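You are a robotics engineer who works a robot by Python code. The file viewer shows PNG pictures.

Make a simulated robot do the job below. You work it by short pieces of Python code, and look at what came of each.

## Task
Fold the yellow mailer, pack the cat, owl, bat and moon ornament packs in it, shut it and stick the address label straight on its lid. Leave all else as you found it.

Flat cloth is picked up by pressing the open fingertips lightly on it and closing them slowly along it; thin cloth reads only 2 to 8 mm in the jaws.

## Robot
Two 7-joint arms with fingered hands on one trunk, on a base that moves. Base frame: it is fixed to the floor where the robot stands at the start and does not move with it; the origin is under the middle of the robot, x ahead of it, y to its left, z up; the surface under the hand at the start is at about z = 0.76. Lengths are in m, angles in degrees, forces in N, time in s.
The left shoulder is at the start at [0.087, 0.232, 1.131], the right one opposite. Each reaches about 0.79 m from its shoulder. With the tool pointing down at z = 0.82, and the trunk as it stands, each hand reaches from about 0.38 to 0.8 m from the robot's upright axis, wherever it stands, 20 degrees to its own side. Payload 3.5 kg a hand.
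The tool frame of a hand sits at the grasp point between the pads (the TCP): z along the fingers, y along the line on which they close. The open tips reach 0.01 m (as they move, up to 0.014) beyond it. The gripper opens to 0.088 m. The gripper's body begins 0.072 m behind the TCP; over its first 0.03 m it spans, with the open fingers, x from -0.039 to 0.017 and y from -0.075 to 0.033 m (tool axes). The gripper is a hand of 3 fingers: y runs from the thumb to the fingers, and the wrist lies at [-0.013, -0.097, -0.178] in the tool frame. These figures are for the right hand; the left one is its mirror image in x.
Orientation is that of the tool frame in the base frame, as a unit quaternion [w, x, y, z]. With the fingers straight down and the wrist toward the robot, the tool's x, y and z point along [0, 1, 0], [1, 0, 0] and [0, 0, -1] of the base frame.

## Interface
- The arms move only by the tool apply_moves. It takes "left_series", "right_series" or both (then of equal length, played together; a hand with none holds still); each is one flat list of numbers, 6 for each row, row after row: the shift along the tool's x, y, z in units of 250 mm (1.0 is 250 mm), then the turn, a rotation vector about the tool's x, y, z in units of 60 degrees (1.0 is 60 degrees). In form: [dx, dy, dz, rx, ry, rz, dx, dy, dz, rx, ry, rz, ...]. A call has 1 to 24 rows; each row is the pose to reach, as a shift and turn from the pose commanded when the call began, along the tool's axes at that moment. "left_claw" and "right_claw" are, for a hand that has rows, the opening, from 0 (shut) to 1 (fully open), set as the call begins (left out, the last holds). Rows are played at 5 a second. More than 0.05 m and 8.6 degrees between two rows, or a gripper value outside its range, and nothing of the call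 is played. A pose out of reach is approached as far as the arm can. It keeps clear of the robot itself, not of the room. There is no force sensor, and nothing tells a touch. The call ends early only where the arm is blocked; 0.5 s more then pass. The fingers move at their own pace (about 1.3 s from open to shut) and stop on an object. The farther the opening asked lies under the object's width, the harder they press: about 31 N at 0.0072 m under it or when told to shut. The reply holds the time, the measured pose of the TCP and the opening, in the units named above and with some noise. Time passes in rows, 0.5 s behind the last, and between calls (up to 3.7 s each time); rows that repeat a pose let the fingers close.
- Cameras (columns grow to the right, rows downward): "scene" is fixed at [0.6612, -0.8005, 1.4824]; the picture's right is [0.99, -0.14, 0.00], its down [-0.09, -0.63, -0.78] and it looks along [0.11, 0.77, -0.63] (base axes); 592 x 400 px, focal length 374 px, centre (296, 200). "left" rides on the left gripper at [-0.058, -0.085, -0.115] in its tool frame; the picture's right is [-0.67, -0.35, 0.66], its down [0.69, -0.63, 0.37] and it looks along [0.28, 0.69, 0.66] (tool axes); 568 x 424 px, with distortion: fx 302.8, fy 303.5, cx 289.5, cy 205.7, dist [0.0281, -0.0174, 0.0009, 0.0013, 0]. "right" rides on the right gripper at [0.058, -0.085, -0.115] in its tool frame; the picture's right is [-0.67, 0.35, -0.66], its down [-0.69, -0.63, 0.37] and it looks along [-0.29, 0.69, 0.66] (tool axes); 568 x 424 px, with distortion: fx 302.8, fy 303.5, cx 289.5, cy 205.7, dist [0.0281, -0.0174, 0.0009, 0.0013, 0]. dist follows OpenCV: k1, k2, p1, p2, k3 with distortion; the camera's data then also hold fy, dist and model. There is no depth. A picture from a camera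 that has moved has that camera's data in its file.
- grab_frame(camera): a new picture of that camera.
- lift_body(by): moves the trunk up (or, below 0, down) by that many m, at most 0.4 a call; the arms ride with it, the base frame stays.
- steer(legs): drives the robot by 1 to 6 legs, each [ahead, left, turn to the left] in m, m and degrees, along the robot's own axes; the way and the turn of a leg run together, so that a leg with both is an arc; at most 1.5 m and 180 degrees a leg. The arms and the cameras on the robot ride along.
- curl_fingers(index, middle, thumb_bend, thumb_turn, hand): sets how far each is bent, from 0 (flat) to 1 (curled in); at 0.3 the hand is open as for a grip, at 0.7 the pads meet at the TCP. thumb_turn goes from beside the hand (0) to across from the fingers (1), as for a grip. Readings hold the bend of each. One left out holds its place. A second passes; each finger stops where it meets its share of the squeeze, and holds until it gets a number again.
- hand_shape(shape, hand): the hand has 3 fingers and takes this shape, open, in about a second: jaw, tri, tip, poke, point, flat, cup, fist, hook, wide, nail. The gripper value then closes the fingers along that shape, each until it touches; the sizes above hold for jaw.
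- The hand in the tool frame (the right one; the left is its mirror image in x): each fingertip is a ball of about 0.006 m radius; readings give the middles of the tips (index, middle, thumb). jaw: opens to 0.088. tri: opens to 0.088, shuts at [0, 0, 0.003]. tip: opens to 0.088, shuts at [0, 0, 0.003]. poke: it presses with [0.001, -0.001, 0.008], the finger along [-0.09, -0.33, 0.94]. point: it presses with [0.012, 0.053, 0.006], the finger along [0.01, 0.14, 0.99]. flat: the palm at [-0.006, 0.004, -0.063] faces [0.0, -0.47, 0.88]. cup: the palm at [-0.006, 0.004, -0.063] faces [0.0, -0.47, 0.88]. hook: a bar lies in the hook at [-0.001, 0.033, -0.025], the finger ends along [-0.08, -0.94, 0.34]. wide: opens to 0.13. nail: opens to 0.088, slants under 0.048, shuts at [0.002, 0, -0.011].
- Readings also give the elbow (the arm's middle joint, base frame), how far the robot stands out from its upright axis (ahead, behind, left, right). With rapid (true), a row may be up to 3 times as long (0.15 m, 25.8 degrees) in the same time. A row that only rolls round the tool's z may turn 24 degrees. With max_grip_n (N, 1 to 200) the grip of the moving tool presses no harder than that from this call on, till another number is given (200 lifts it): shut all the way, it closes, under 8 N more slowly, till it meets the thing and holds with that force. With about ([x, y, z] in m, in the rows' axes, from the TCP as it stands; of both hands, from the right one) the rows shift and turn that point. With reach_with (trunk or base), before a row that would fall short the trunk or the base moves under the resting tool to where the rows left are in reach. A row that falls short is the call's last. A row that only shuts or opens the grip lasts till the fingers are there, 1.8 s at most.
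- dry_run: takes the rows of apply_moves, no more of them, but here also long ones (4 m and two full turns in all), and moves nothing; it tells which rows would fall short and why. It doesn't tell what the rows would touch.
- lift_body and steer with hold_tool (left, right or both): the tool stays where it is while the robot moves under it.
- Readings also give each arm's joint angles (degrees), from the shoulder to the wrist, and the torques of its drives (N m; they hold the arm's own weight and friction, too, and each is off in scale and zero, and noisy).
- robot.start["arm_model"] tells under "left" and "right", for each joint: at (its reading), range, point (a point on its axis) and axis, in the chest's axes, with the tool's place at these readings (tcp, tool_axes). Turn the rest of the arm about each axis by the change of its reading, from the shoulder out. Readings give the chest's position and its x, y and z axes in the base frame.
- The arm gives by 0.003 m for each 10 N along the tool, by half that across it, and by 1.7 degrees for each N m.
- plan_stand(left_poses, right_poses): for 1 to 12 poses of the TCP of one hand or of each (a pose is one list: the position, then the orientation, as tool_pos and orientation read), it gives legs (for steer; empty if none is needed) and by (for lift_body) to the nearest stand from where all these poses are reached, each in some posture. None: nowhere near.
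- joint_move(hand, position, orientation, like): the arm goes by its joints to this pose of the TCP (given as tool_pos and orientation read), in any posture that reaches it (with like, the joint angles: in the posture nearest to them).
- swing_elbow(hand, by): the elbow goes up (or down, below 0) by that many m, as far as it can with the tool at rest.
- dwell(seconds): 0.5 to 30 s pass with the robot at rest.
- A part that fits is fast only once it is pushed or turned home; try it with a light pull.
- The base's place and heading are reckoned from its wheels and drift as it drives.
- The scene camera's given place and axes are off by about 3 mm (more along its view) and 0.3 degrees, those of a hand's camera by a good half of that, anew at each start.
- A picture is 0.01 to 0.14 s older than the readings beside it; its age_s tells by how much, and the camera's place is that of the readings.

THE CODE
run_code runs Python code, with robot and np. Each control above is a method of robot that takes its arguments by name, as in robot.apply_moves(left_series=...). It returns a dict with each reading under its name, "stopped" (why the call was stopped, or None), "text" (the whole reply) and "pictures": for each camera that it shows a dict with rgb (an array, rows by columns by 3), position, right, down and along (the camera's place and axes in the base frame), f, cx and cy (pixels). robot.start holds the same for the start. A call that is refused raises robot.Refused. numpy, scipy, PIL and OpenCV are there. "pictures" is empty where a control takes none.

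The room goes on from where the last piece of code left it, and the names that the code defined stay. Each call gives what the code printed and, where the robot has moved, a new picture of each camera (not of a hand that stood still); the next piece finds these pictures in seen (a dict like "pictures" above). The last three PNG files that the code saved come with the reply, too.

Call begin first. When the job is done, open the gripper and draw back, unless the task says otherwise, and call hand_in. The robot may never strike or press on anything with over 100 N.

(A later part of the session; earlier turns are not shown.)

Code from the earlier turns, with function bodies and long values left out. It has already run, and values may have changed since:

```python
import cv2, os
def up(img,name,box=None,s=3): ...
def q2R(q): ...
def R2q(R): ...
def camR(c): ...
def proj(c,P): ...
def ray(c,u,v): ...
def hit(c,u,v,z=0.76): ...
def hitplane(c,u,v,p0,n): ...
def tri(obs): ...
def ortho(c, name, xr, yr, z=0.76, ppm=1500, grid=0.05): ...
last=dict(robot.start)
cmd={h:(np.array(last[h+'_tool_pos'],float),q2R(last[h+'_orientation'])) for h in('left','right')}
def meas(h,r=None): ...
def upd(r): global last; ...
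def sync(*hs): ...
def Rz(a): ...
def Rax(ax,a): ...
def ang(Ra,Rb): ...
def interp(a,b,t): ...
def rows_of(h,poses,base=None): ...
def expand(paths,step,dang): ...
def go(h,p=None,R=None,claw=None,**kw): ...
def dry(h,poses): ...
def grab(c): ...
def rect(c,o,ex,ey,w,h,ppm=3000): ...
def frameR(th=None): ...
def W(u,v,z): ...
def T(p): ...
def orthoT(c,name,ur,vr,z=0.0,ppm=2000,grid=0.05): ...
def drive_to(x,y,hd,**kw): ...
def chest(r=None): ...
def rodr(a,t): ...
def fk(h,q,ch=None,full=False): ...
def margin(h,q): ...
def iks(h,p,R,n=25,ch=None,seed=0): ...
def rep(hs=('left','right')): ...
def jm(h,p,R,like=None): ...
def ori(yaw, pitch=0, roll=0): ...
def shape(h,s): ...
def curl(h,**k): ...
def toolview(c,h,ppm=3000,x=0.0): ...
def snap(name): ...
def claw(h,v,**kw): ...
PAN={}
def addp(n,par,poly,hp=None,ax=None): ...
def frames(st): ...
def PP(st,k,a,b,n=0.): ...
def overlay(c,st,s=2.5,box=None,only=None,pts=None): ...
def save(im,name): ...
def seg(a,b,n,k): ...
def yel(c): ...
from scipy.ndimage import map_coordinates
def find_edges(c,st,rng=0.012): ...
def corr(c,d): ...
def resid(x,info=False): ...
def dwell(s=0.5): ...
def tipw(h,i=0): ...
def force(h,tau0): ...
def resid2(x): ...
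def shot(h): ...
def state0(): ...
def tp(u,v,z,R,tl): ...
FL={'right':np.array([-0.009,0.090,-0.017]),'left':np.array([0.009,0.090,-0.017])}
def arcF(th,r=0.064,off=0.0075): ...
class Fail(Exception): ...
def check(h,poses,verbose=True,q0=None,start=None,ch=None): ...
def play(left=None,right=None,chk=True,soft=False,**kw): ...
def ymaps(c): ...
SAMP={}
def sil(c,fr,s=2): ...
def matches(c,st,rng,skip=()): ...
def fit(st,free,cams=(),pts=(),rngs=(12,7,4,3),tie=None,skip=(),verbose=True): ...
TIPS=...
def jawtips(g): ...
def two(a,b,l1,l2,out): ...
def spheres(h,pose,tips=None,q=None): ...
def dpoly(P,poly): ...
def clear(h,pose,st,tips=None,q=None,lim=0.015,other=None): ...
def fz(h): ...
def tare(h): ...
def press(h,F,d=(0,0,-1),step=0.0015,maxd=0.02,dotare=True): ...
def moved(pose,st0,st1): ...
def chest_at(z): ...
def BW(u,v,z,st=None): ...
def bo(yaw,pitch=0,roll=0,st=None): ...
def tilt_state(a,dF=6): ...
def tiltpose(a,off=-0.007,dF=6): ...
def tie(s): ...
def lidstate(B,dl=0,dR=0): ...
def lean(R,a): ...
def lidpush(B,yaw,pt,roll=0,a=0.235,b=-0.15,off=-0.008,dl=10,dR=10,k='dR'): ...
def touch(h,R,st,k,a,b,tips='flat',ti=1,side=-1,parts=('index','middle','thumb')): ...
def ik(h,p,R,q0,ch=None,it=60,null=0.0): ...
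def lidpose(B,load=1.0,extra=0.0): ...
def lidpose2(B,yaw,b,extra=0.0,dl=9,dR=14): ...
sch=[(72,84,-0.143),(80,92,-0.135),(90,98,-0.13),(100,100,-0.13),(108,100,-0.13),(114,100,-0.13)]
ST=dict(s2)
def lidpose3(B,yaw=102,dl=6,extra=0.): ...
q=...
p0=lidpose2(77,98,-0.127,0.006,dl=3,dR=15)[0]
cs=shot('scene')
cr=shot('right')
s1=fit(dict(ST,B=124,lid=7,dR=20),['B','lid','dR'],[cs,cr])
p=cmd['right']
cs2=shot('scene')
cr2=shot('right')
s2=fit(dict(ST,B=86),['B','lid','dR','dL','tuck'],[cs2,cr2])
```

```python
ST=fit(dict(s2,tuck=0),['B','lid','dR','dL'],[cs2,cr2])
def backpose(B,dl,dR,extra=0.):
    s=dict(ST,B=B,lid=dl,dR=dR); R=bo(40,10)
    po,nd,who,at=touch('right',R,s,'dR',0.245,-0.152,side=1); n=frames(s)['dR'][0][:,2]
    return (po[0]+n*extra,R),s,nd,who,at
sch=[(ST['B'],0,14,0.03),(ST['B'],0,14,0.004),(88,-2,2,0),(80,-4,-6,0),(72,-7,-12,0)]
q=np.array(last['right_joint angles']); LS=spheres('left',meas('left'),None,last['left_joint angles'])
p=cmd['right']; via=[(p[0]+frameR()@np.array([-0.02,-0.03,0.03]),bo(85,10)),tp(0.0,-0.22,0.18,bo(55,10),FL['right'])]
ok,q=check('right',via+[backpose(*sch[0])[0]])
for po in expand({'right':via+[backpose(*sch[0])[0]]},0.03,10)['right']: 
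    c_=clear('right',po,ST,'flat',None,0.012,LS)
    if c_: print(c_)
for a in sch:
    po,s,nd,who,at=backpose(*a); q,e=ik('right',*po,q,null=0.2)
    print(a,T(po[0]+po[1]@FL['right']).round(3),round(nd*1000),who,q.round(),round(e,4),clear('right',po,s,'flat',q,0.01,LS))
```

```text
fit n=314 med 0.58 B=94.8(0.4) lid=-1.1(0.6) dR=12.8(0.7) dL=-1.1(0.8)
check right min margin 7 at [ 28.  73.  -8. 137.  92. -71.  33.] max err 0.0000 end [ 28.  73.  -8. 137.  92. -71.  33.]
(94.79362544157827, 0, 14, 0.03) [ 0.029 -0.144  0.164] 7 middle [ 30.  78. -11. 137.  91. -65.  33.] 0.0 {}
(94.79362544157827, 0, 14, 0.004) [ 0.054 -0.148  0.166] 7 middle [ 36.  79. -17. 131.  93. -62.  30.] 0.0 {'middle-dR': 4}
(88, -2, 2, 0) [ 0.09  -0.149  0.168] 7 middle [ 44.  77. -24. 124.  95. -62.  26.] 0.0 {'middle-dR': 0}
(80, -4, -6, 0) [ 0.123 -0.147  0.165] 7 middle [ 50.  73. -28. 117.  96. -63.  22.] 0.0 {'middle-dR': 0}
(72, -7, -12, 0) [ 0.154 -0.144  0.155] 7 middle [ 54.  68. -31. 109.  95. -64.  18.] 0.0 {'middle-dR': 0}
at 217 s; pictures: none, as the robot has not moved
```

```python
play(right=via+[backpose(*sch[0])[0]])
play(right=[backpose(*a)[0] for a in sch[1:]],step=0.008)
cs=shot('scene'); cr=shot('right'); s1=fit(backpose(*sch[-1])[1],['B','lid','dR'],[cs,cr])
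play(right=[backpose(*a)[0] for a in sch[::-1][1:]],step=0.008)
p=cmd['right']; play(right=[(p[0]+frameR()@np.array([0.0,-0.07,0.02]),bo(55,10))])
dwell(1); cs2=shot('scene'); cr2=shot('right'); s2=fit(dict(ST,B=86,lid=-2,dR=0),['B','lid','dR','dL'],[cs2,cr2])
save(np.hstack([overlay(cs,s1,3,(150,130,450,400)),overlay(cs2,s2,3,(150,130,450,400))]),'a.png'); save(np.hstack([overlay(cr,s1,1.5),overlay(cr2,s2,1.5)]),'b.png')
```

```text
right T [-0.0415 -0.1963  0.1324] err mm [-3.1  1.4  1.2] ang 0.5 gap 0.0 J [28, 78, -10, 138, 91, -66, 34]
  right T [ 0.0841 -0.199   0.1224] err mm [-3.1 -1.1  0.1] ang 0.4 gap 0.0 J [49, 64, -24, 110, 95, -70, 20]
fit n=139 med 0.67 B=66.6(0.7) lid=-4.3(1.1) dR=12.9(0.8)
  right T [-0.0402 -0.1983  0.1327] err mm [-1.8 -0.5  1.5] ang 0.2 gap 0.0 J [28, 79, -9, 138, 91, -64, 33]
  right T [-0.0414 -0.2683  0.1528] err mm [-3.1 -0.6  1.6] ang 0.3 gap 0.0 J [14, 82, 9, 124, 125, -69, -8]
fit n=217 med 0.70 B=76.9(0.7) lid=15.4(1.2) dR=-22.1(1.7) dL=-19.5(1.3)
at 234 s; pictures: scene, right, a.png, b.png
```

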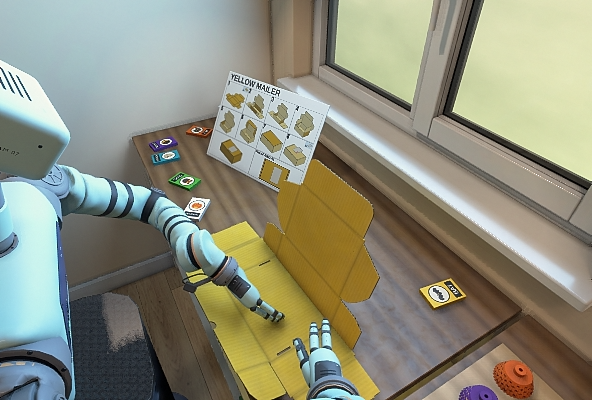

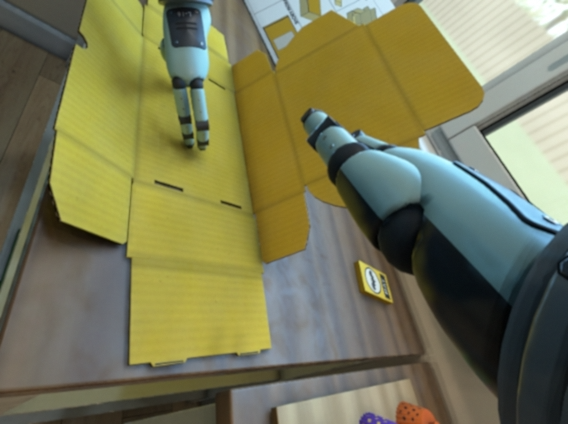

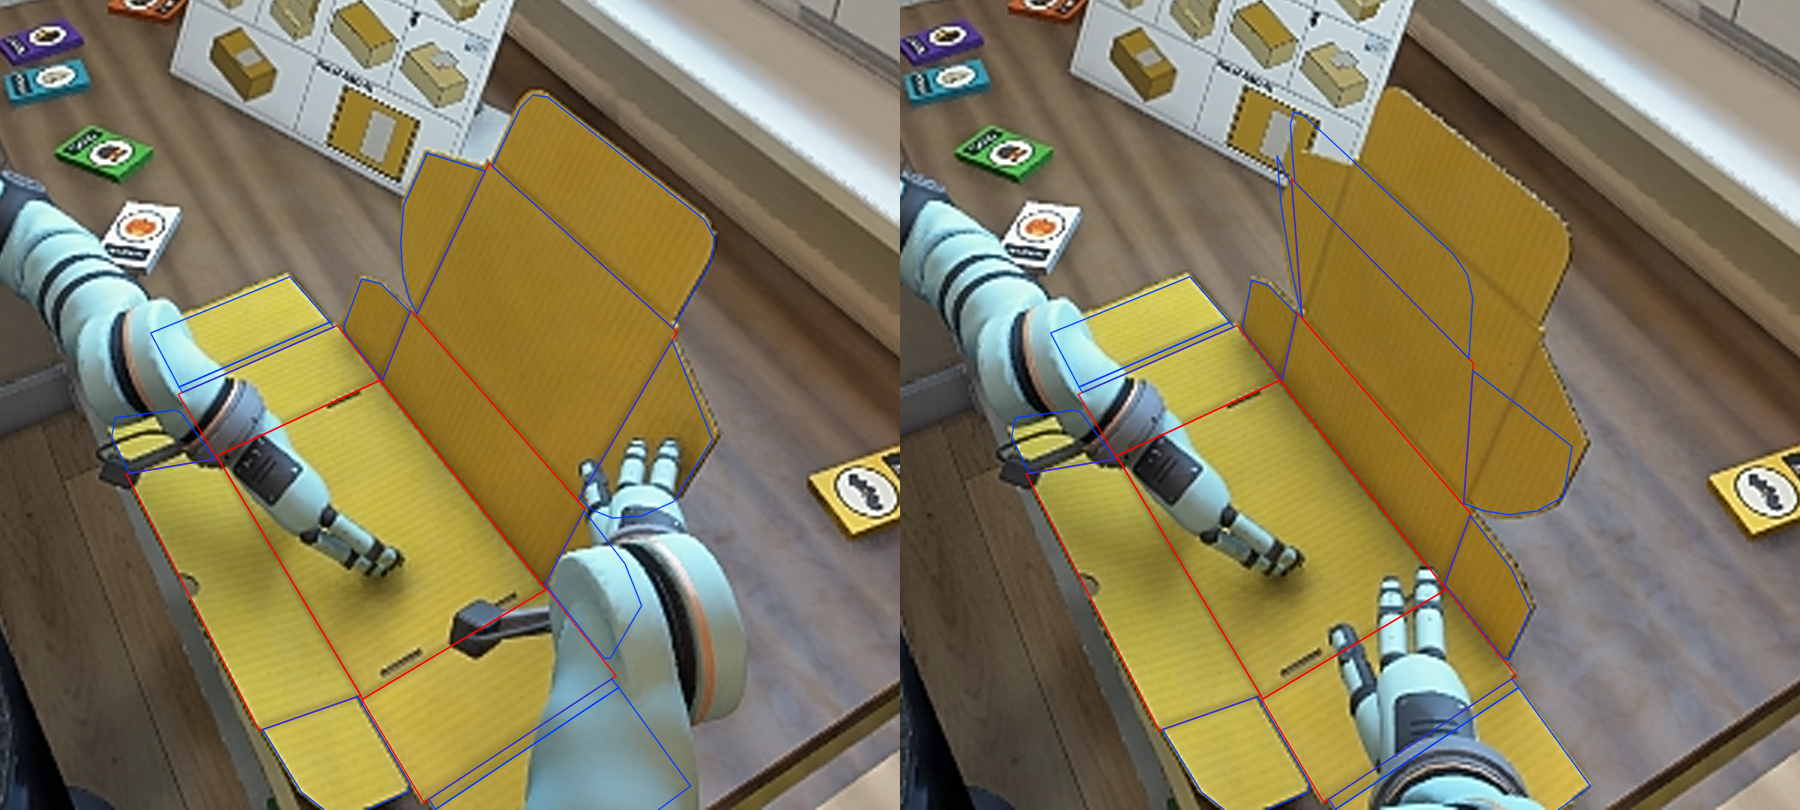

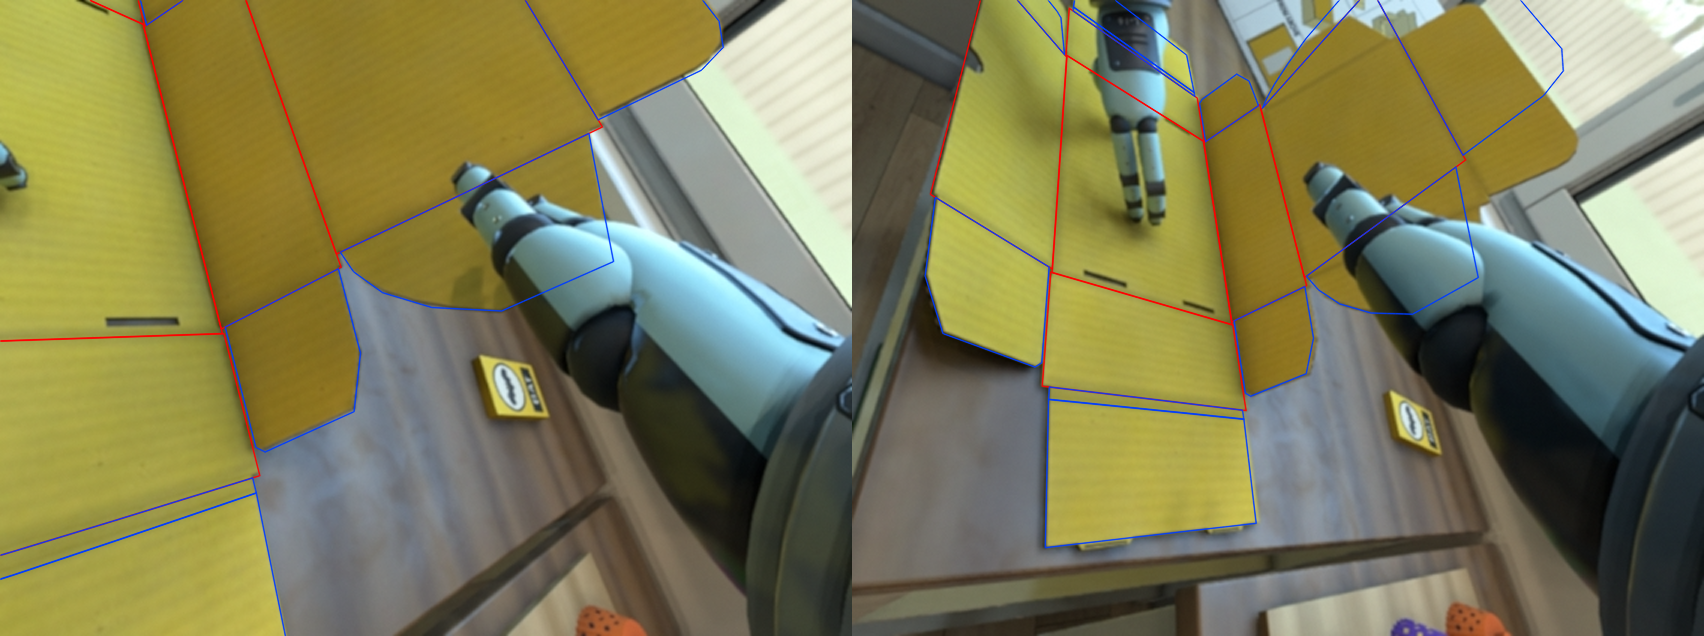

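```python
ST=fit(dict(ST,B=76,lid=-3,dR=12,dL=0),['B','lid','dR','dL'],[cs2,cr2])
def safe_path(h,poses,st,tips,lim=0.006,other=True,ignore=()):
    o='left' if h=='right' else 'right'; OS=spheres(o,meas(o),None,last[o+'_joint angles']) if other else None
    q=np.array(last[h+'_joint angles'],float); worst={}
    for po in expand({h:poses},0.015,6)[h]:
        q,e=ik(h,*po,q,it=14,null=0.1)
        for k,v in clear(h,po,st,tips,q,lim,OS).items():
            if k not in ignore and k.split('-')[1] not in ignore: worst[k]=min(worst.get(k,99),v)
    if worst: raise Fail('clearance %s %s'%(h,worst))
def smove(h,poses,st=None,tips=None,lim=0.006,ignore=(),**kw):
    safe_path(h,poses,st or ST,tips,lim,ignore=ignore); return play(**{h:poses},**kw)
p0=lidpose2(ST['B'],96,-0.132,0.008,dl=ST['lid'],dR=ST['dR'])[0]
smove('right',[tp(0.06,-0.24,0.17,bo(75,10),FL['right']),(p0[0]+frameR()@np.array([-0.02,-0.085,0.0]),bo(88,12)),(p0[0]+frameR()@np.array([0.0,-0.06,0.0]),p0[1]),p0],lim=0.003)
play(right=[lidpose2(B,100,-0.13,dl=3,dR=15)[0] for B in (78,85,91,97)],step=0.008)
cs=shot('scene'); cr=shot('right'); s1=fit(dict(ST,B=97,lid=3,dR=14),['B','lid','dR'],[cs,cr])
play(right=[lidpose2(B,100,-0.13,dl=0,dR=13)[0] for B in (92,86,80,77)],step=0.008)
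p=cmd['right']; play(right=[(p[0]+frameR()@np.array([0.0,-0.08,0.0]),bo(92,12))])
dwell(1); cs2=shot('scene'); cr2=shot('right'); s2=fit(dict(ST,B=86,lid=0,dR=13),['B','lid','dR','dL'],[cs2,cr2])
save(np.hstack([overlay(cs,s1,2.4,(150,130,450,400)),overlay(cs2,s2,2.4,(150,130,450,400))]),'a.png')
```

```text
fit n=235 med 0.50 B=75.1(0.6) lid=-4.1(0.8) dR=11.3(1.1) dL=-0.3(1.2)
check right min margin 6 at [  90.   37.  -14.    8.  131. -136.  -58.] max err 0.0198 end [  92.   31.   -6.    8.  119. -131.  -58.]
Traceback (most recent call last):
  File "code48", line 14, in <module>
    smove('right',[tp(0.06,-0.24,0.17,bo(75,10),FL['right']),(p0[0]+frameR()@np.array([-0.02,-0.085,0.0]),bo(88,12)),(p0[0]+frameR()@np.array([0.0,-0.06,0.0]),p0[1]),p0],lim=0.003)
    ~~~~~^^^^^^^^^^^^^^^^^^^^^^^^^^^^^^^^^^^^^^^^^^^^^^^^^^^^^^^^^^^^^^^^^^^^^^^^^^^^^^^^^^^^^^^^^^^^^^^^^^^^^^^^^^^^^^^^^^^^^^^^^^^^^^^^^^^^^^^^^^^^^^^^^^^^^^^^^^^^^^^^^^^^^^^^^^^
  File "code48", line 12, in smove
    safe_path(h,poses,st or ST,tips,lim,ignore=ignore); return play(**{h:poses},**kw)
                                                               ~~~~^^^^^^^^^^^^^^^^^^
  File "code24", line 20, in play
    if not ok: check(h,[(np.asarray(p,float),R) for p,R in v]); raise Fail('pre-check '+h)
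                                                                ^^^^^^^^^^^^^^^^^^^^^^^^^^
Fail: pre-check right
at 234 s; pictures: none, as the robot has not moved
```

```python
p0=lidpose2(ST['B'],80,-0.138,0.008,dl=ST['lid'],dR=ST['dR'])[0]
smove('right',[tp(0.06,-0.24,0.17,bo(65,10),FL['right']),(p0[0]+frameR()@np.array([-0.02,-0.085,0.0]),bo(75,12)),(p0[0]+frameR()@np.array([-0.005,-0.05,0.0]),p0[1]),p0],lim=0.002)
play(right=[lidpose2(B,y,-0.132,dl=d,dR=15)[0] for B,y,d in ((76,86,-1),(84,94,1),(91,98,2),(97,100,3))],step=0.008)
cs=shot('scene'); cr=shot('right'); s1=fit(dict(ST,B=97,lid=3,dR=14),['B','lid','dR'],[cs,cr])
play(right=[lidpose2(B,y,-0.13,dl=0,dR=13)[0] for B,y in ((92,98),(86,95),(80,90))],step=0.008)
p=cmd['right']; play(right=[(p[0]+frameR()@np.array([0.0,-0.08,0.0]),bo(85,12))])
dwell(1); cs2=shot('scene'); cr2=shot('right'); s2=fit(dict(ST,B=86,lid=0,dR=13),['B','lid','dR','dL'],[cs2,cr2])
save(np.hstack([overlay(cs,s1,2.4,(150,130,450,400)),overlay(cs2,s2,2.4,(150,130,450,400))]),'a.png')
```

```text
Traceback (most recent call last):
  File "code49", line 3, in <module>
    smove('right',[tp(0.06,-0.24,0.17,bo(65,10),FL['right']),(p0[0]+frameR()@np.array([-0.02,-0.085,0.0]),bo(75,12)),(p0[0]+frameR()@np.array([-0.005,-0.05,0.0]),p0[1]),p0],lim=0.002)
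    ~~~~~^^^^^^^^^^^^^^^^^^^^^^^^^^^^^^^^^^^^^^^^^^^^^^^^^^^^^^^^^^^^^^^^^^^^^^^^^^^^^^^^^^^^^^^^^^^^^^^^^^^^^^^^^^^^^^^^^^^^^^^^^^^^^^^^^^^^^^^^^^^^^^^^^^^^^^^^^^^^^^^^^^^^^^^^^^^^^^
  File "code48", line 12, in smove
    safe_path(h,poses,st or ST,tips,lim,ignore=ignore); return play(**{h:poses},**kw)
    ~~~~~~~~~^^^^^^^^^^^^^^^^^^^^^^^^^^^^^^^^^^^^^^^^^
  File "code48", line 10, in safe_path
    if worst: raise Fail('clearance %s %s'%(h,worst))
              ^^^^^^^^^^^^^^^^^^^^^^^^^^^^^^^^^^^^^^^
Fail: clearance right {'thumb-dR': 1}
at 234 s; pictures: none, as the robot has not moved
```

```python
smove('right',[tp(0.06,-0.24,0.17,bo(65,10),FL['right']),(p0[0]+frameR()@np.array([-0.02,-0.085,0.0]),bo(75,12)),(p0[0]+frameR()@np.array([-0.005,-0.05,0.0]),p0[1]),p0],lim=0.0)
play(right=[lidpose2(B,y,-0.132,dl=d,dR=15)[0] for B,y,d in ((76,86,-1),(84,94,1),(91,98,2),(97,100,3))],step=0.008)
cs=shot('scene'); cr=shot('right'); s1=fit(dict(ST,B=97,lid=3,dR=14),['B','lid','dR'],[cs,cr])
play(right=[lidpose2(B,y,-0.13,dl=0,dR=13)[0] for B,y in ((92,98),(86,95),(80,90))],step=0.008)
p=cmd['right']; play(right=[(p[0]+frameR()@np.array([0.0,-0.08,0.0]),bo(85,12))])
dwell(1); cs2=shot('scene'); cr2=shot('right'); s2=fit(dict(ST,B=86,lid=0,dR=13),['B','lid','dR','dL'],[cs2,cr2])
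save(np.hstack([overlay(cs,s1,2.4,(150,130,450,400)),overlay(cs2,s2,2.4,(150,130,450,400))]),'a.png')
```

```text
right T [ 0.1506 -0.2209  0.1069] err mm [-0.9 -1.8  2.6] ang 0.3 gap 0.0 J [67, 48, -26, 61, 136, -103, -36]
  right T [ 0.086  -0.2192  0.1257] err mm [-3.2 -1.4  2.9] ang 0.4 gap 0.0807 J [66, 53, -28, 71, 152, -119, -36]
fit n=277 med 0.63 B=99.9(0.2) lid=2.6(0.2) dR=8.1(0.5)
  right T [ 0.1282 -0.2124  0.1172] err mm [-2.9  0.3 -0. ] ang 0.3 gap 0.0 J [69, 49, -27, 62, 144, -112, -37]
  right T [ 0.1297 -0.2952  0.1199] err mm [-1.4 -2.5  2.7] ang 0.4 gap 0.0 J [67, 55, -24, 55, 148, -117, -40]
fit n=263 med 0.70 B=85.5(0.2) lid=3.1(0.3) dR=12.6(0.9) dL=1.3(0.7)
at 246 s; pictures: scene, right, a.png
```

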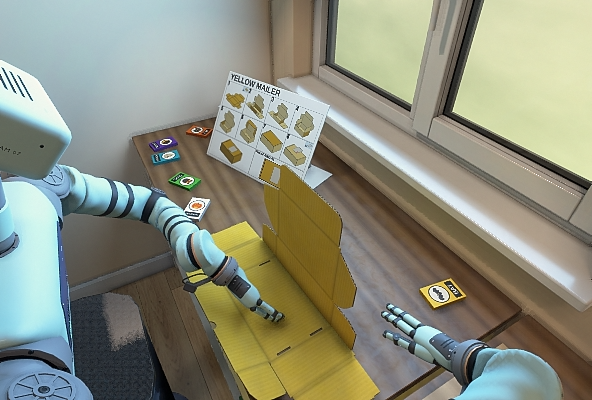

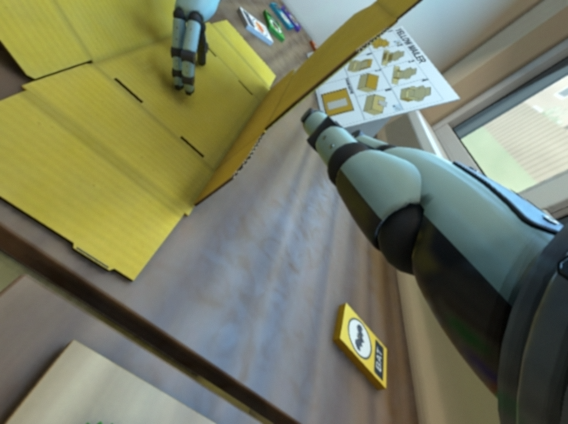

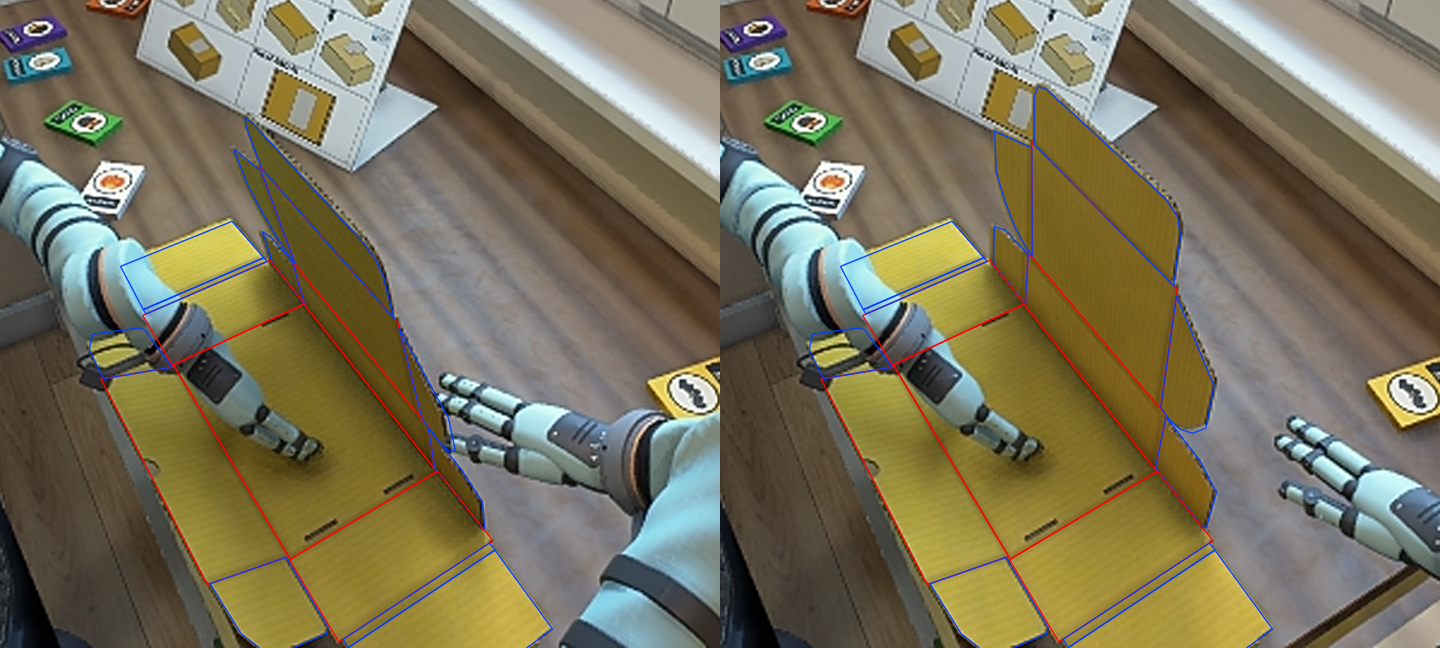

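```python
ST=dict(s2)
p=cmd['right']; play(right=[(p[0]+frameR()@np.array([-0.01,-0.01,0.0]),bo(75,12))],quiet=True)
shape('right','point'); dwell(1); print(last['right_fingertips'])
TIPS['point']=last['right_fingertips']
def earpose(h,k,A,yaw,pt=20,r=0.052,z=0.036,extra=0.,st=None):
    s=dict(st or ST); s[k]=A; sg=1 if h=='left' else -1; t=1 if k[1]=='B' else -1
    po,nd,who,at=touch(h,bo(yaw,pt),s,k,t*(0.076+z),sg*(0.1166+r),tips='point',ti=0); n=frames(s)[k][0][:,2]
    return (po[0]-n*extra,po[1]),s,nd,who,at
LS=spheres('left',meas('left'),None,last['left_joint angles']); q=np.array(last['right_joint angles'])
for A in (0,15,30,50,70,90,105,120):
    yaw=np.interp(A,[0,50,120],[88,85,70]); po,s,nd,who,at=earpose('right','eBR',A,yaw); q,e=ik('right',*po,q,null=0.2)
    print(A,T(po[0]+po[1]@np.array(TIPS['point'][0])).round(3),round(nd*1000),who,q.round(),round(e,4),clear('right',po,s,'point',q,0.015,LS))
```

```text
right point [0.27, 0.98, 0.96, 0.59] [[0.012, 0.0548, -0.0013], [-0.0079, -0.0056, -0.0451], [0.0158, 0.0282, -0.0226]] 0.0
[[0.0119, 0.052, 0.0], [-0.0081, -0.0052, -0.0478], [0.0153, 0.0254, -0.023]]
0 [ 0.103 -0.164  0.034] 9 index [  56.   33.   -5.   54.  129. -118.  -45.] 0.0 {'index-eBR': 0, 'thumb-eBR': 7}
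15 [ 0.087 -0.166  0.035] 7 index [  52.   35.   -5.   62.  130. -116.  -42.] 0.0 {'index-eBR': 0, 'thumb-eBR': 10}
30 [ 0.074 -0.163  0.036] 7 index [  48.   37.   -6.   69.  131. -112.  -41.] 0.0 {'index-eBR': 0, 'thumb-eBR': 14}
50 [ 0.058 -0.155  0.038] 7 index [  44.   38.   -7.   76.  130. -108.  -39.] 0.0 {'index-eBR': 0}
70 [ 0.046 -0.142  0.039] 7 index [  39.   39.   -7.   86.  125. -100.  -35.] 0.0 {'index-eBR': 0}
90 [ 0.039 -0.125  0.039] 7 index [ 36.  39.  -8.  93. 119. -93. -32.] 0.0 {'index-eBR': 0}
105 [ 0.037 -0.111  0.039] 7 index [ 34.  39.  -9.  97. 115. -88. -29.] 0.0 {'index-eBR': 0}
120 [ 0.04  -0.098  0.039] 7 index [ 34.  39. -11. 100. 109. -83. -26.] 0.0 {'index-eBR': 0}
at 251 s; pictures: scene, right
```

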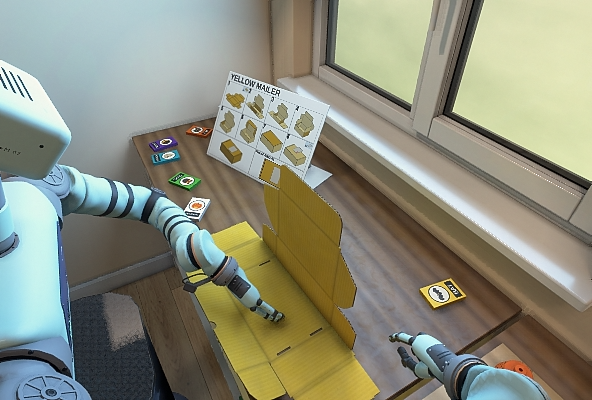

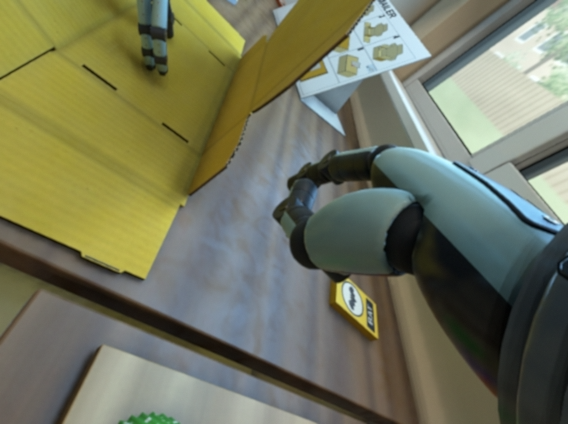

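```python
def yawB(A): return np.interp(A,[0,50,120],[88,85,70])
def eR(A,**k): return earpose('right','eBR',A,yawB(A),**k)[0]
p0=eR(0,extra=0.007); dv=frameR()@np.array([0,-1.,0]); dz=np.array([0,0,1.])
smove('right',[(p0[0]+0.05*dv+0.03*dz,p0[1]),p0],lim=0.003,step=0.02)
play(right=[eR(A) for A in range(0,116,5)],step=0.008)
cr=shot('right'); cs=shot('scene'); s1=dict(ST,eBR=115)
play(right=[eR(A) for A in (105,95,85,75,65)],step=0.008)
p=cmd['right']; play(right=[(p[0]+0.05*dv+0.05*dz+frameR()@np.array([-0.01,0,0]),p[1])])
dwell(1); cr2=shot('right'); cs2=shot('scene'); s2=dict(ST,eBR=85)
save(np.hstack([overlay(cr,s1,1.5),overlay(cr2,s2,1.5)]),'b.png'); save(np.hstack([overlay(cs,s1,5,(260,270,420,400)),overlay(cs2,s2,5,(260,270,420,400))]),'a.png')
```

```text
right T [ 0.1207 -0.2136  0.0156] err mm [-3.  -1.5 -0.3] ang 0.1 gap 0.0804 J [58, 42, -22, 54, 140, -106, -52]
  right T [ 0.0351 -0.1523  0.0219] err mm [-3.1 -0.   0.8] ang 0.3 gap 0.0 J [35, 47, -18, 101, 114, -74, -30]
  right T [ 0.0552 -0.1955  0.023 ] err mm [-2.  -0.8  2.4] ang 0.4 gap 0.0 J [42, 48, -18, 85, 132, -90, -42]
  right T [ 0.0448 -0.2454  0.0715] err mm [-2.3 -0.6  0.9] ang 0.1 gap 0.0 J [41, 57, -14, 88, 142, -95, -40]
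at 266 s; pictures: scene, right, b.png, a.png
```

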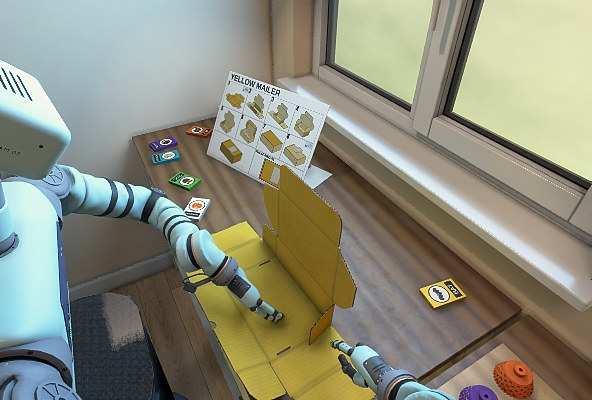

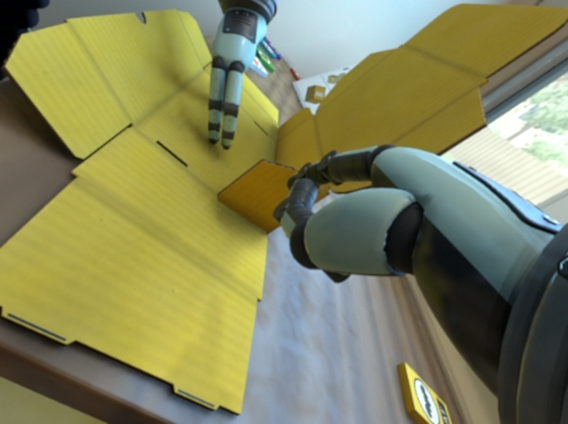

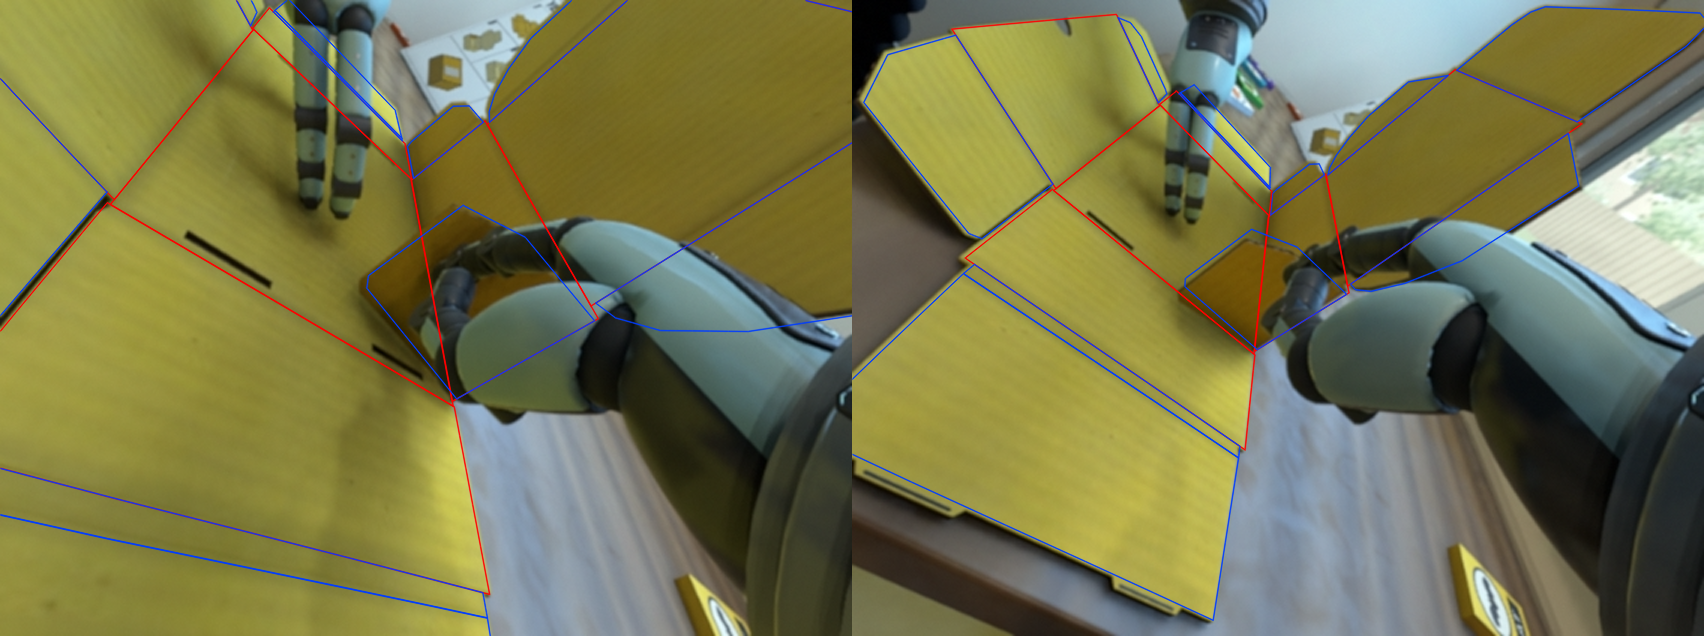

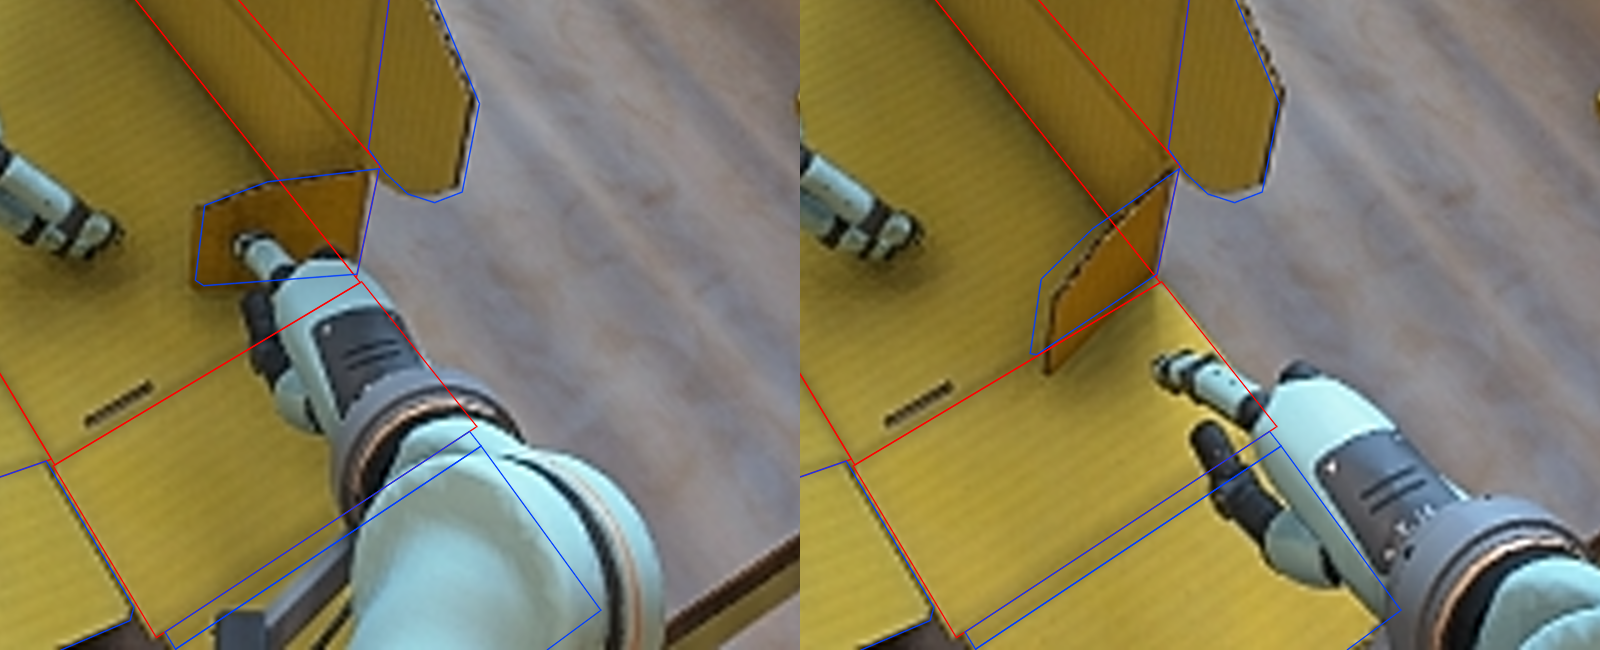

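```python
def grad(c):
    if '_G' not in c:
        a=cv2.GaussianBlur(np.log(np.asarray(c['rgb']).astype(np.float32)[...,:2].mean(2)+15),(0,0),0.8)
        c['_G']=(cv2.Sobel(a,cv2.CV_32F,1,0),cv2.Sobel(a,cv2.CV_32F,0,1))
    return c['_G']
def scan(st,key,lo,hi,cams,panels=None,n=None,top=3):
    panels=panels or [key]; vals=np.arange(lo,hi+.01,0.5); sc=[]
    for v in vals:
        fr=frames(dict(st,**{key:v})); tot=[]
        for c in cams:
            gx,gy=grad(c); rob=ymaps(c)[1]; H,Wd=gx.shape
            for k in panels:
                A,D=SAMP[k]; pn=PAN[k]; g=np.linalg.norm(np.cross(A-pn['hp'],pn['ax']),axis=1)>0.02; R,t=fr[k]; P=A[g]@R.T+t
                uv=proj(c,P); tt=proj(c,P+0.002*D[g]@R.T)-uv; tt/=np.linalg.norm(tt,axis=1)[:,None]+1e-9
                ok=(uv[:,0]>1)&(uv[:,0]<Wd-2)&(uv[:,1]>1)&(uv[:,1]<H-2); uv=uv[ok]; tt=tt[ok]
                if not len(uv): continue
                best=0
                e=[np.abs(map_coordinates(gx,[uv[:,1]+o*tt[:,0],uv[:,0]-o*tt[:,1]],order=1)*-tt[:,1]+map_coordinates(gy,[uv[:,1]+o*tt[:,0],uv[:,0]-o*tt[:,1]],order=1)*tt[:,0]) for o in(-1,0,1)]
                tot.append((np.minimum(np.mean(e,0),0.6)*~rob[uv[:,1].round().astype(int),uv[:,0].round().astype(int)]).sum())
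        sc.append(sum(tot))
    sc=np.array(sc); pk=[i for i in range(len(sc)) if sc[i]==sc[max(0,i-6):i+7].max()]; pk.sort(key=lambda i:-sc[i])
    print('scan',key,[(float(vals[i]),round(float(sc[i]),1)) for i in pk[:top]]); return float(vals[pk[0]])
scan(ST,'eBR',55,110,[cs2,cr2])
play(right=[eR(68)],step=0.02)
play(right=[eR(A) for A in range(75,125,7)],step=0.008); dwell(1)
play(right=[eR(A) for A in (115,105,95,85,75)],step=0.008)
p=cmd['right']; play(right=[(p[0]+0.05*dv+0.05*dz+frameR()@np.array([-0.01,0,0]),p[1])])
cr2=shot('right'); cs2=shot('scene'); ST['eBR']=scan(ST,'eBR',65,115,[cs2,cr2])
save(np.hstack([overlay(cr2,ST,1.6)[:650],overlay(cs2,ST,5,(260,270,420,400))]),'a.png')
```

```text
scan eBR [(79.0, 13.6), (55.5, 7.7), (110.0, 3.1)]
  right T [ 0.053  -0.1928  0.021 ] err mm [-2.  -0.2  0.3] ang 0.1 gap 0.0 J [41, 49, -18, 87, 131, -88, -42]
  right T [ 0.0367 -0.1446  0.0225] err mm [-3.  -0.2  1.7] ang 0.2 gap 0.0807 J [36, 47, -19, 102, 112, -72, -28]
  right T [ 0.0485 -0.1881  0.0232] err mm [-1.9 -0.8  2.3] ang 0.6 gap 0.0 J [39, 49, -18, 90, 128, -85, -40]
  right T [ 0.0384 -0.2377  0.0714] err mm [-2.  -0.3  0.5] ang 0.6 gap 0.0 J [38, 58, -13, 92, 138, -90, -38]
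scan eBR [(88.0, 14.8), (75.5, 6.3), (65.0, 5.9)]
at 277 s; pictures: scene, right, a.png
```

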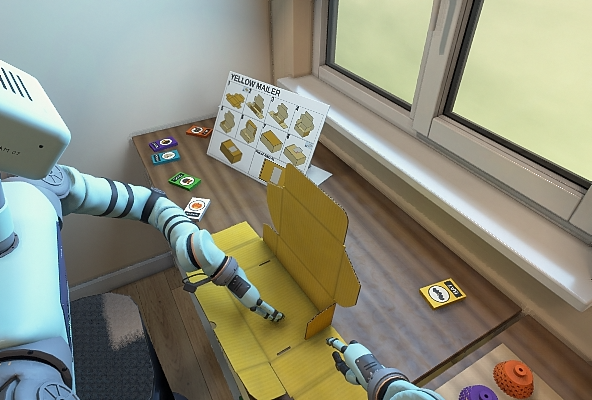

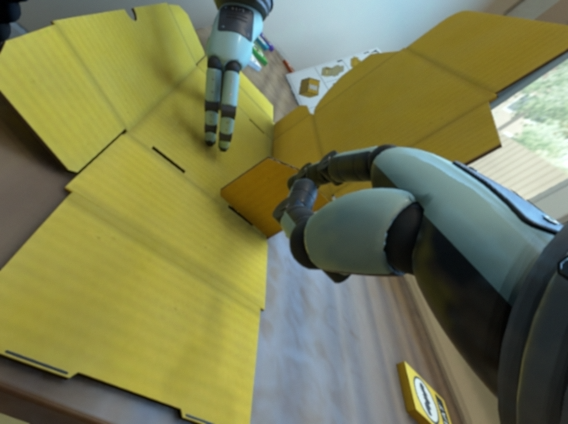

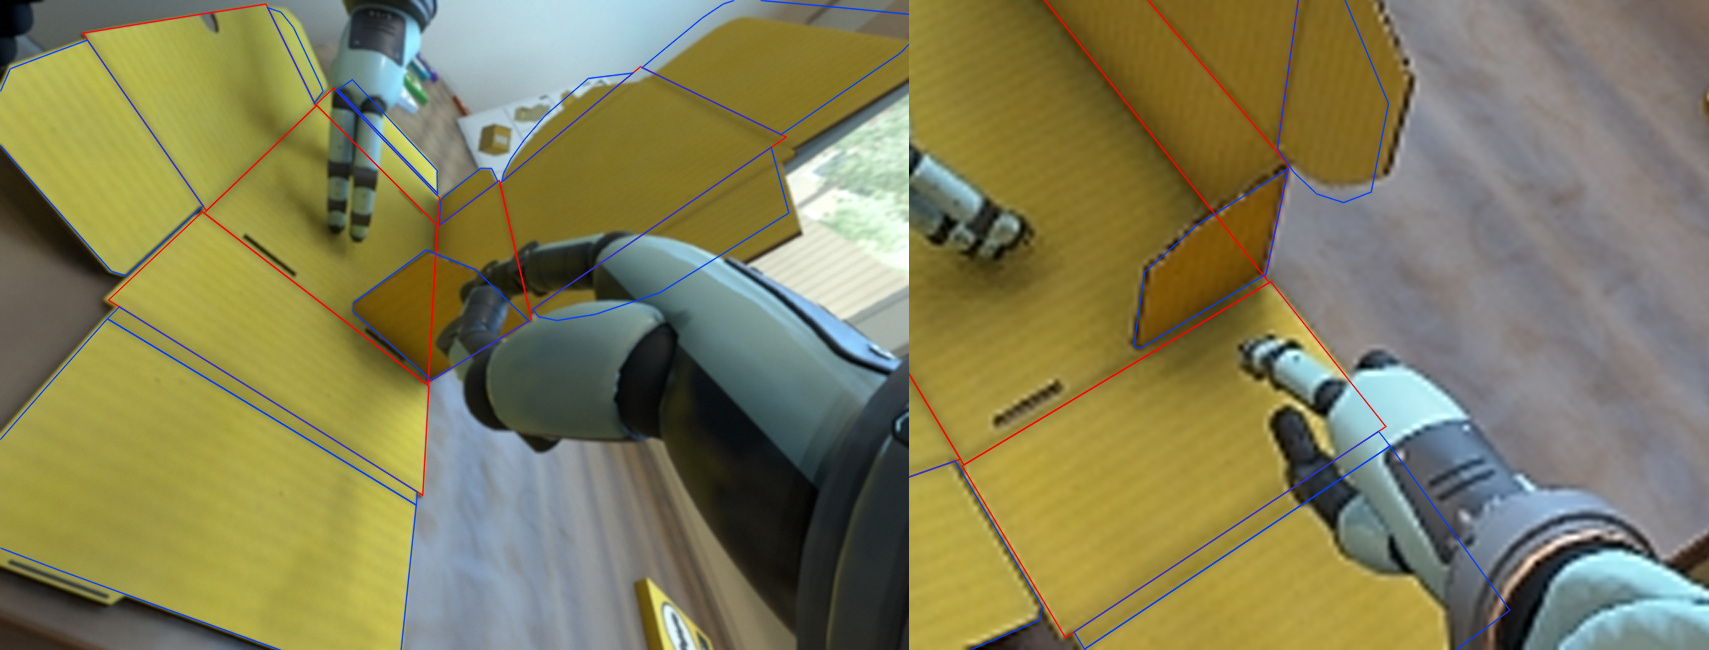

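```python
ST=fit(dict(ST,lid=-3),['B','lid','dR','dL'],[cs2,cr2])
def noc(d): return {k:v for k,v in d.items() if not(k.split('-')[0] in('index','middle','thumb') and k.split('-')[1] in('base','table'))}
for u,yaw in ((0.01,88),(0.015,85),(0.02,80)):
    po=(BW(u,-0.005,0.006),bo(yaw,1.2,0)); q,e=ik('right',*po,last['right_joint angles'],null=0.2)
    print(u,yaw,q.round(),round(e,4),noc(clear('right',po,dict(ST,F=124,eFL=0),'jaw',q,0.02)))
for cz in (1.07,1.12,1.16):
    ch=chest_at(cz)
    for yaw,pt in((-55,25),(-45,15),(-65,20)):
        q=np.array([2,45,-27,126,65,-71,7.]); out=[]
        for a in(22,50,80,100,124):
            s=dict(ST,F=a); R=bo(yaw,pt); po=touch('left',R,s,'F',-0.136,0.02)[0]; q,e=ik('left',*po,q,ch,null=0.2); out.append((round(q[3]),round(margin('left',q)),round(float(e),3)))
        print(cz,yaw,pt,out)
```

```text
fit n=230 med 0.55 B=86.5(0.8) lid=-2.1(1.0) dR=10.5(0.6) dL=-1.6(1.1)
0.01 88 [ 61.  35. -46.  95. 103. -82. -13.] 0.0 {'thumb-F': 20}
0.015 85 [ 61.  35. -46.  95. 101. -81. -10.] 0.0 {}
0.02 80 [ 61.  35. -46.  96.  97. -78.  -5.] 0.0 {}
1.07 -55 25 [(140, 4, 0.0), (143, 1, 0.011), (143, 1, 0.009), (141, 3, 0.0), (137, 7, 0.0)]
1.07 -45 15 [(143, 1, 0.043), (143, 1, 0.087), (143, 1, 0.081), (143, 1, 0.053), (143, 1, 0.004)]
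1.07 -65 20 [(140, 4, 0.0), (143, 1, 0.006), (142, 2, 0.0), (139, 5, 0.0), (135, 9, 0.0)]
1.12 -55 25 [(129, 15, 0.0), (132, 12, 0.0), (133, 11, 0.0), (131, 13, 0.0), (126, 18, 0.0)]
1.12 -45 15 [(136, 8, 0.0), (140, 4, 0.0), (140, 4, 0.0), (138, 6, 0.0), (134, 10, 0.0)]
1.12 -65 20 [(129, 15, 0.0), (132, 12, 0.0), (132, 12, 0.0), (129, 15, 0.0), (124, 20, 0.0)]
1.16 -55 25 [(119, 25, 0.0), (123, 21, 0.0), (123, 21, 0.0), (121, 23, 0.0), (117, 27, 0.0)]
1.16 -45 15 [(126, 18, 0.0), (131, 13, 0.0), (131, 13, 0.0), (129, 15, 0.0), (125, 19, 0.0)]
1.16 -65 20 [(119, 25, 0.0), (123, 21, 0.0), (123, 21, 0.0), (120, 24, 0.0), (115, 29, 0.0)]
at 277 s; pictures: none, as the robot has not moved
```

```python
du=frameR()@np.array([1.,0,0]); dv=frameR()@np.array([0,1.,0])
p=cmd['left']; play(left=[(p[0]+0.015*dz,p[1])],step=0.008,quiet=True)
smove('left',[(p[0]+0.07*dz+0.03*dv,bo(-78,2,20)),(BW(0.0,0.22,0.12),bo(-70,15))],lim=0.004)
shape('left','point')
smove('right',[(BW(0.0,-0.2,0.14),bo(80,5))])
shape('right','jaw'); claw('right',1.0)
RR=bo(85,1.2)
smove('right',[(BW(0.005,-0.005,0.12),RR),(BW(0.013,-0.005,0.08),RR),(BW(0.013,-0.005,0.015),RR)],tips='jaw',lim=0.004)
cs=shot('scene'); cl=shot('left'); cr=shot('right')
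press('right',14)
ST=fit(ST,['u','v','yaw','B','lid','F','eFL'],[cs,cl,cr])
RS=spheres('right',meas('right'),None,last['right_joint angles']); q=np.array(last['left_joint angles'])
for A in (0,15,30,50,70,90,105,124):
    po,s,nd,who,at=earpose('left','eBL',A,-yawB(A)); q,e=ik('left',*po,q,null=0.2)
    print(A,round(nd*1000),who,q.round(),round(e,4),clear('left',po,s,'point',q,0.015,RS))
save(np.hstack([overlay(cl,ST,1.5),overlay(cr,ST,1.5)]),'b.png')
```

```text
left T [-0.0184  0.2147  0.1213] err mm [-1.3 -0.7  1.3] ang 0.3 gap 0.0875 J [29, 71, -9, 123, 116, -66, -7]
left point [0.28, 0.98, 1.0, 0.59] [[-0.0104, 0.0509, 0.0018], [0.0079, -0.0058, -0.0468], [-0.0162, 0.028, -0.0229]] 0.0
  right T [ 0.0147 -0.2036  0.1411] err mm [-3.3 -0.6  1.1] ang 0.3 gap 0.0 J [53, 67, -22, 107, 134, -92, -15]
right jaw [0.31, 0.34, 0.34, 0.97] [[0.0054, 0.0496, 0.0024], [-0.0094, 0.044, 0.0032], [0.0013, -0.0426, 0.0033]] 0.0796
  right T [ 0.0128 -0.0086  0.0168] err mm [-1.9 -0.9  1.8] ang 0.2 gap 0.0813 J [61, 37, -45, 99, 101, -82, -7]
press right moved 13.5 mm F [-0.5 -3.5 15.2] cmd [ 0.0147 -0.0077  0.0015] meas [ 0.0128 -0.009   0.0069] [[0.0054, 0.0496, 0.0024], [-0.0094, 0.0495, 0.0037], [0.0003, -0.0502, 0.0011]]
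fit n=337 med 0.38 u=0.2(0.2) v=0.9(0.4) yaw=4.9(0.1) B=83.1(0.5) lid=2.3(0.7) F=22.9(0.7) eFL=-1.0(0.9)
0 10 index [  43.   39.   -6.   77.  126. -102.  -39.] 0.0 {'index-eBL': 0, 'thumb-eBL': 7}
15 8 index [  39.   39.   -4.   83.  125. -101.  -36.] 0.0 {'index-eBL': 0, 'thumb-eBL': 10}
30 7 index [ 36.  40.  -5.  88. 124. -98. -34.] 0.0 {'index-eBL': 0, 'thumb-eBL': 14}
50 7 index [ 33.  41.  -5.  94. 122. -94. -32.] 0.0 {'index-eBL': 0}
70 7 index [ 30.  42.  -6. 101. 116. -87. -28.] 0.0 {'index-eBL': 0}
90 7 index [ 28.  42.  -9. 107. 108. -80. -23.] 0.0 {'index-eBL': 0}
105 7 index [ 28.  43. -11. 110. 103. -74. -19.] 0.0 {'index-eBL': 0}
124 7 index [ 29.  43. -15. 112.  96. -69. -14.] 0.0 {'index-eBL': 0}
at 298 s; pictures: scene, right, left, b.png
```

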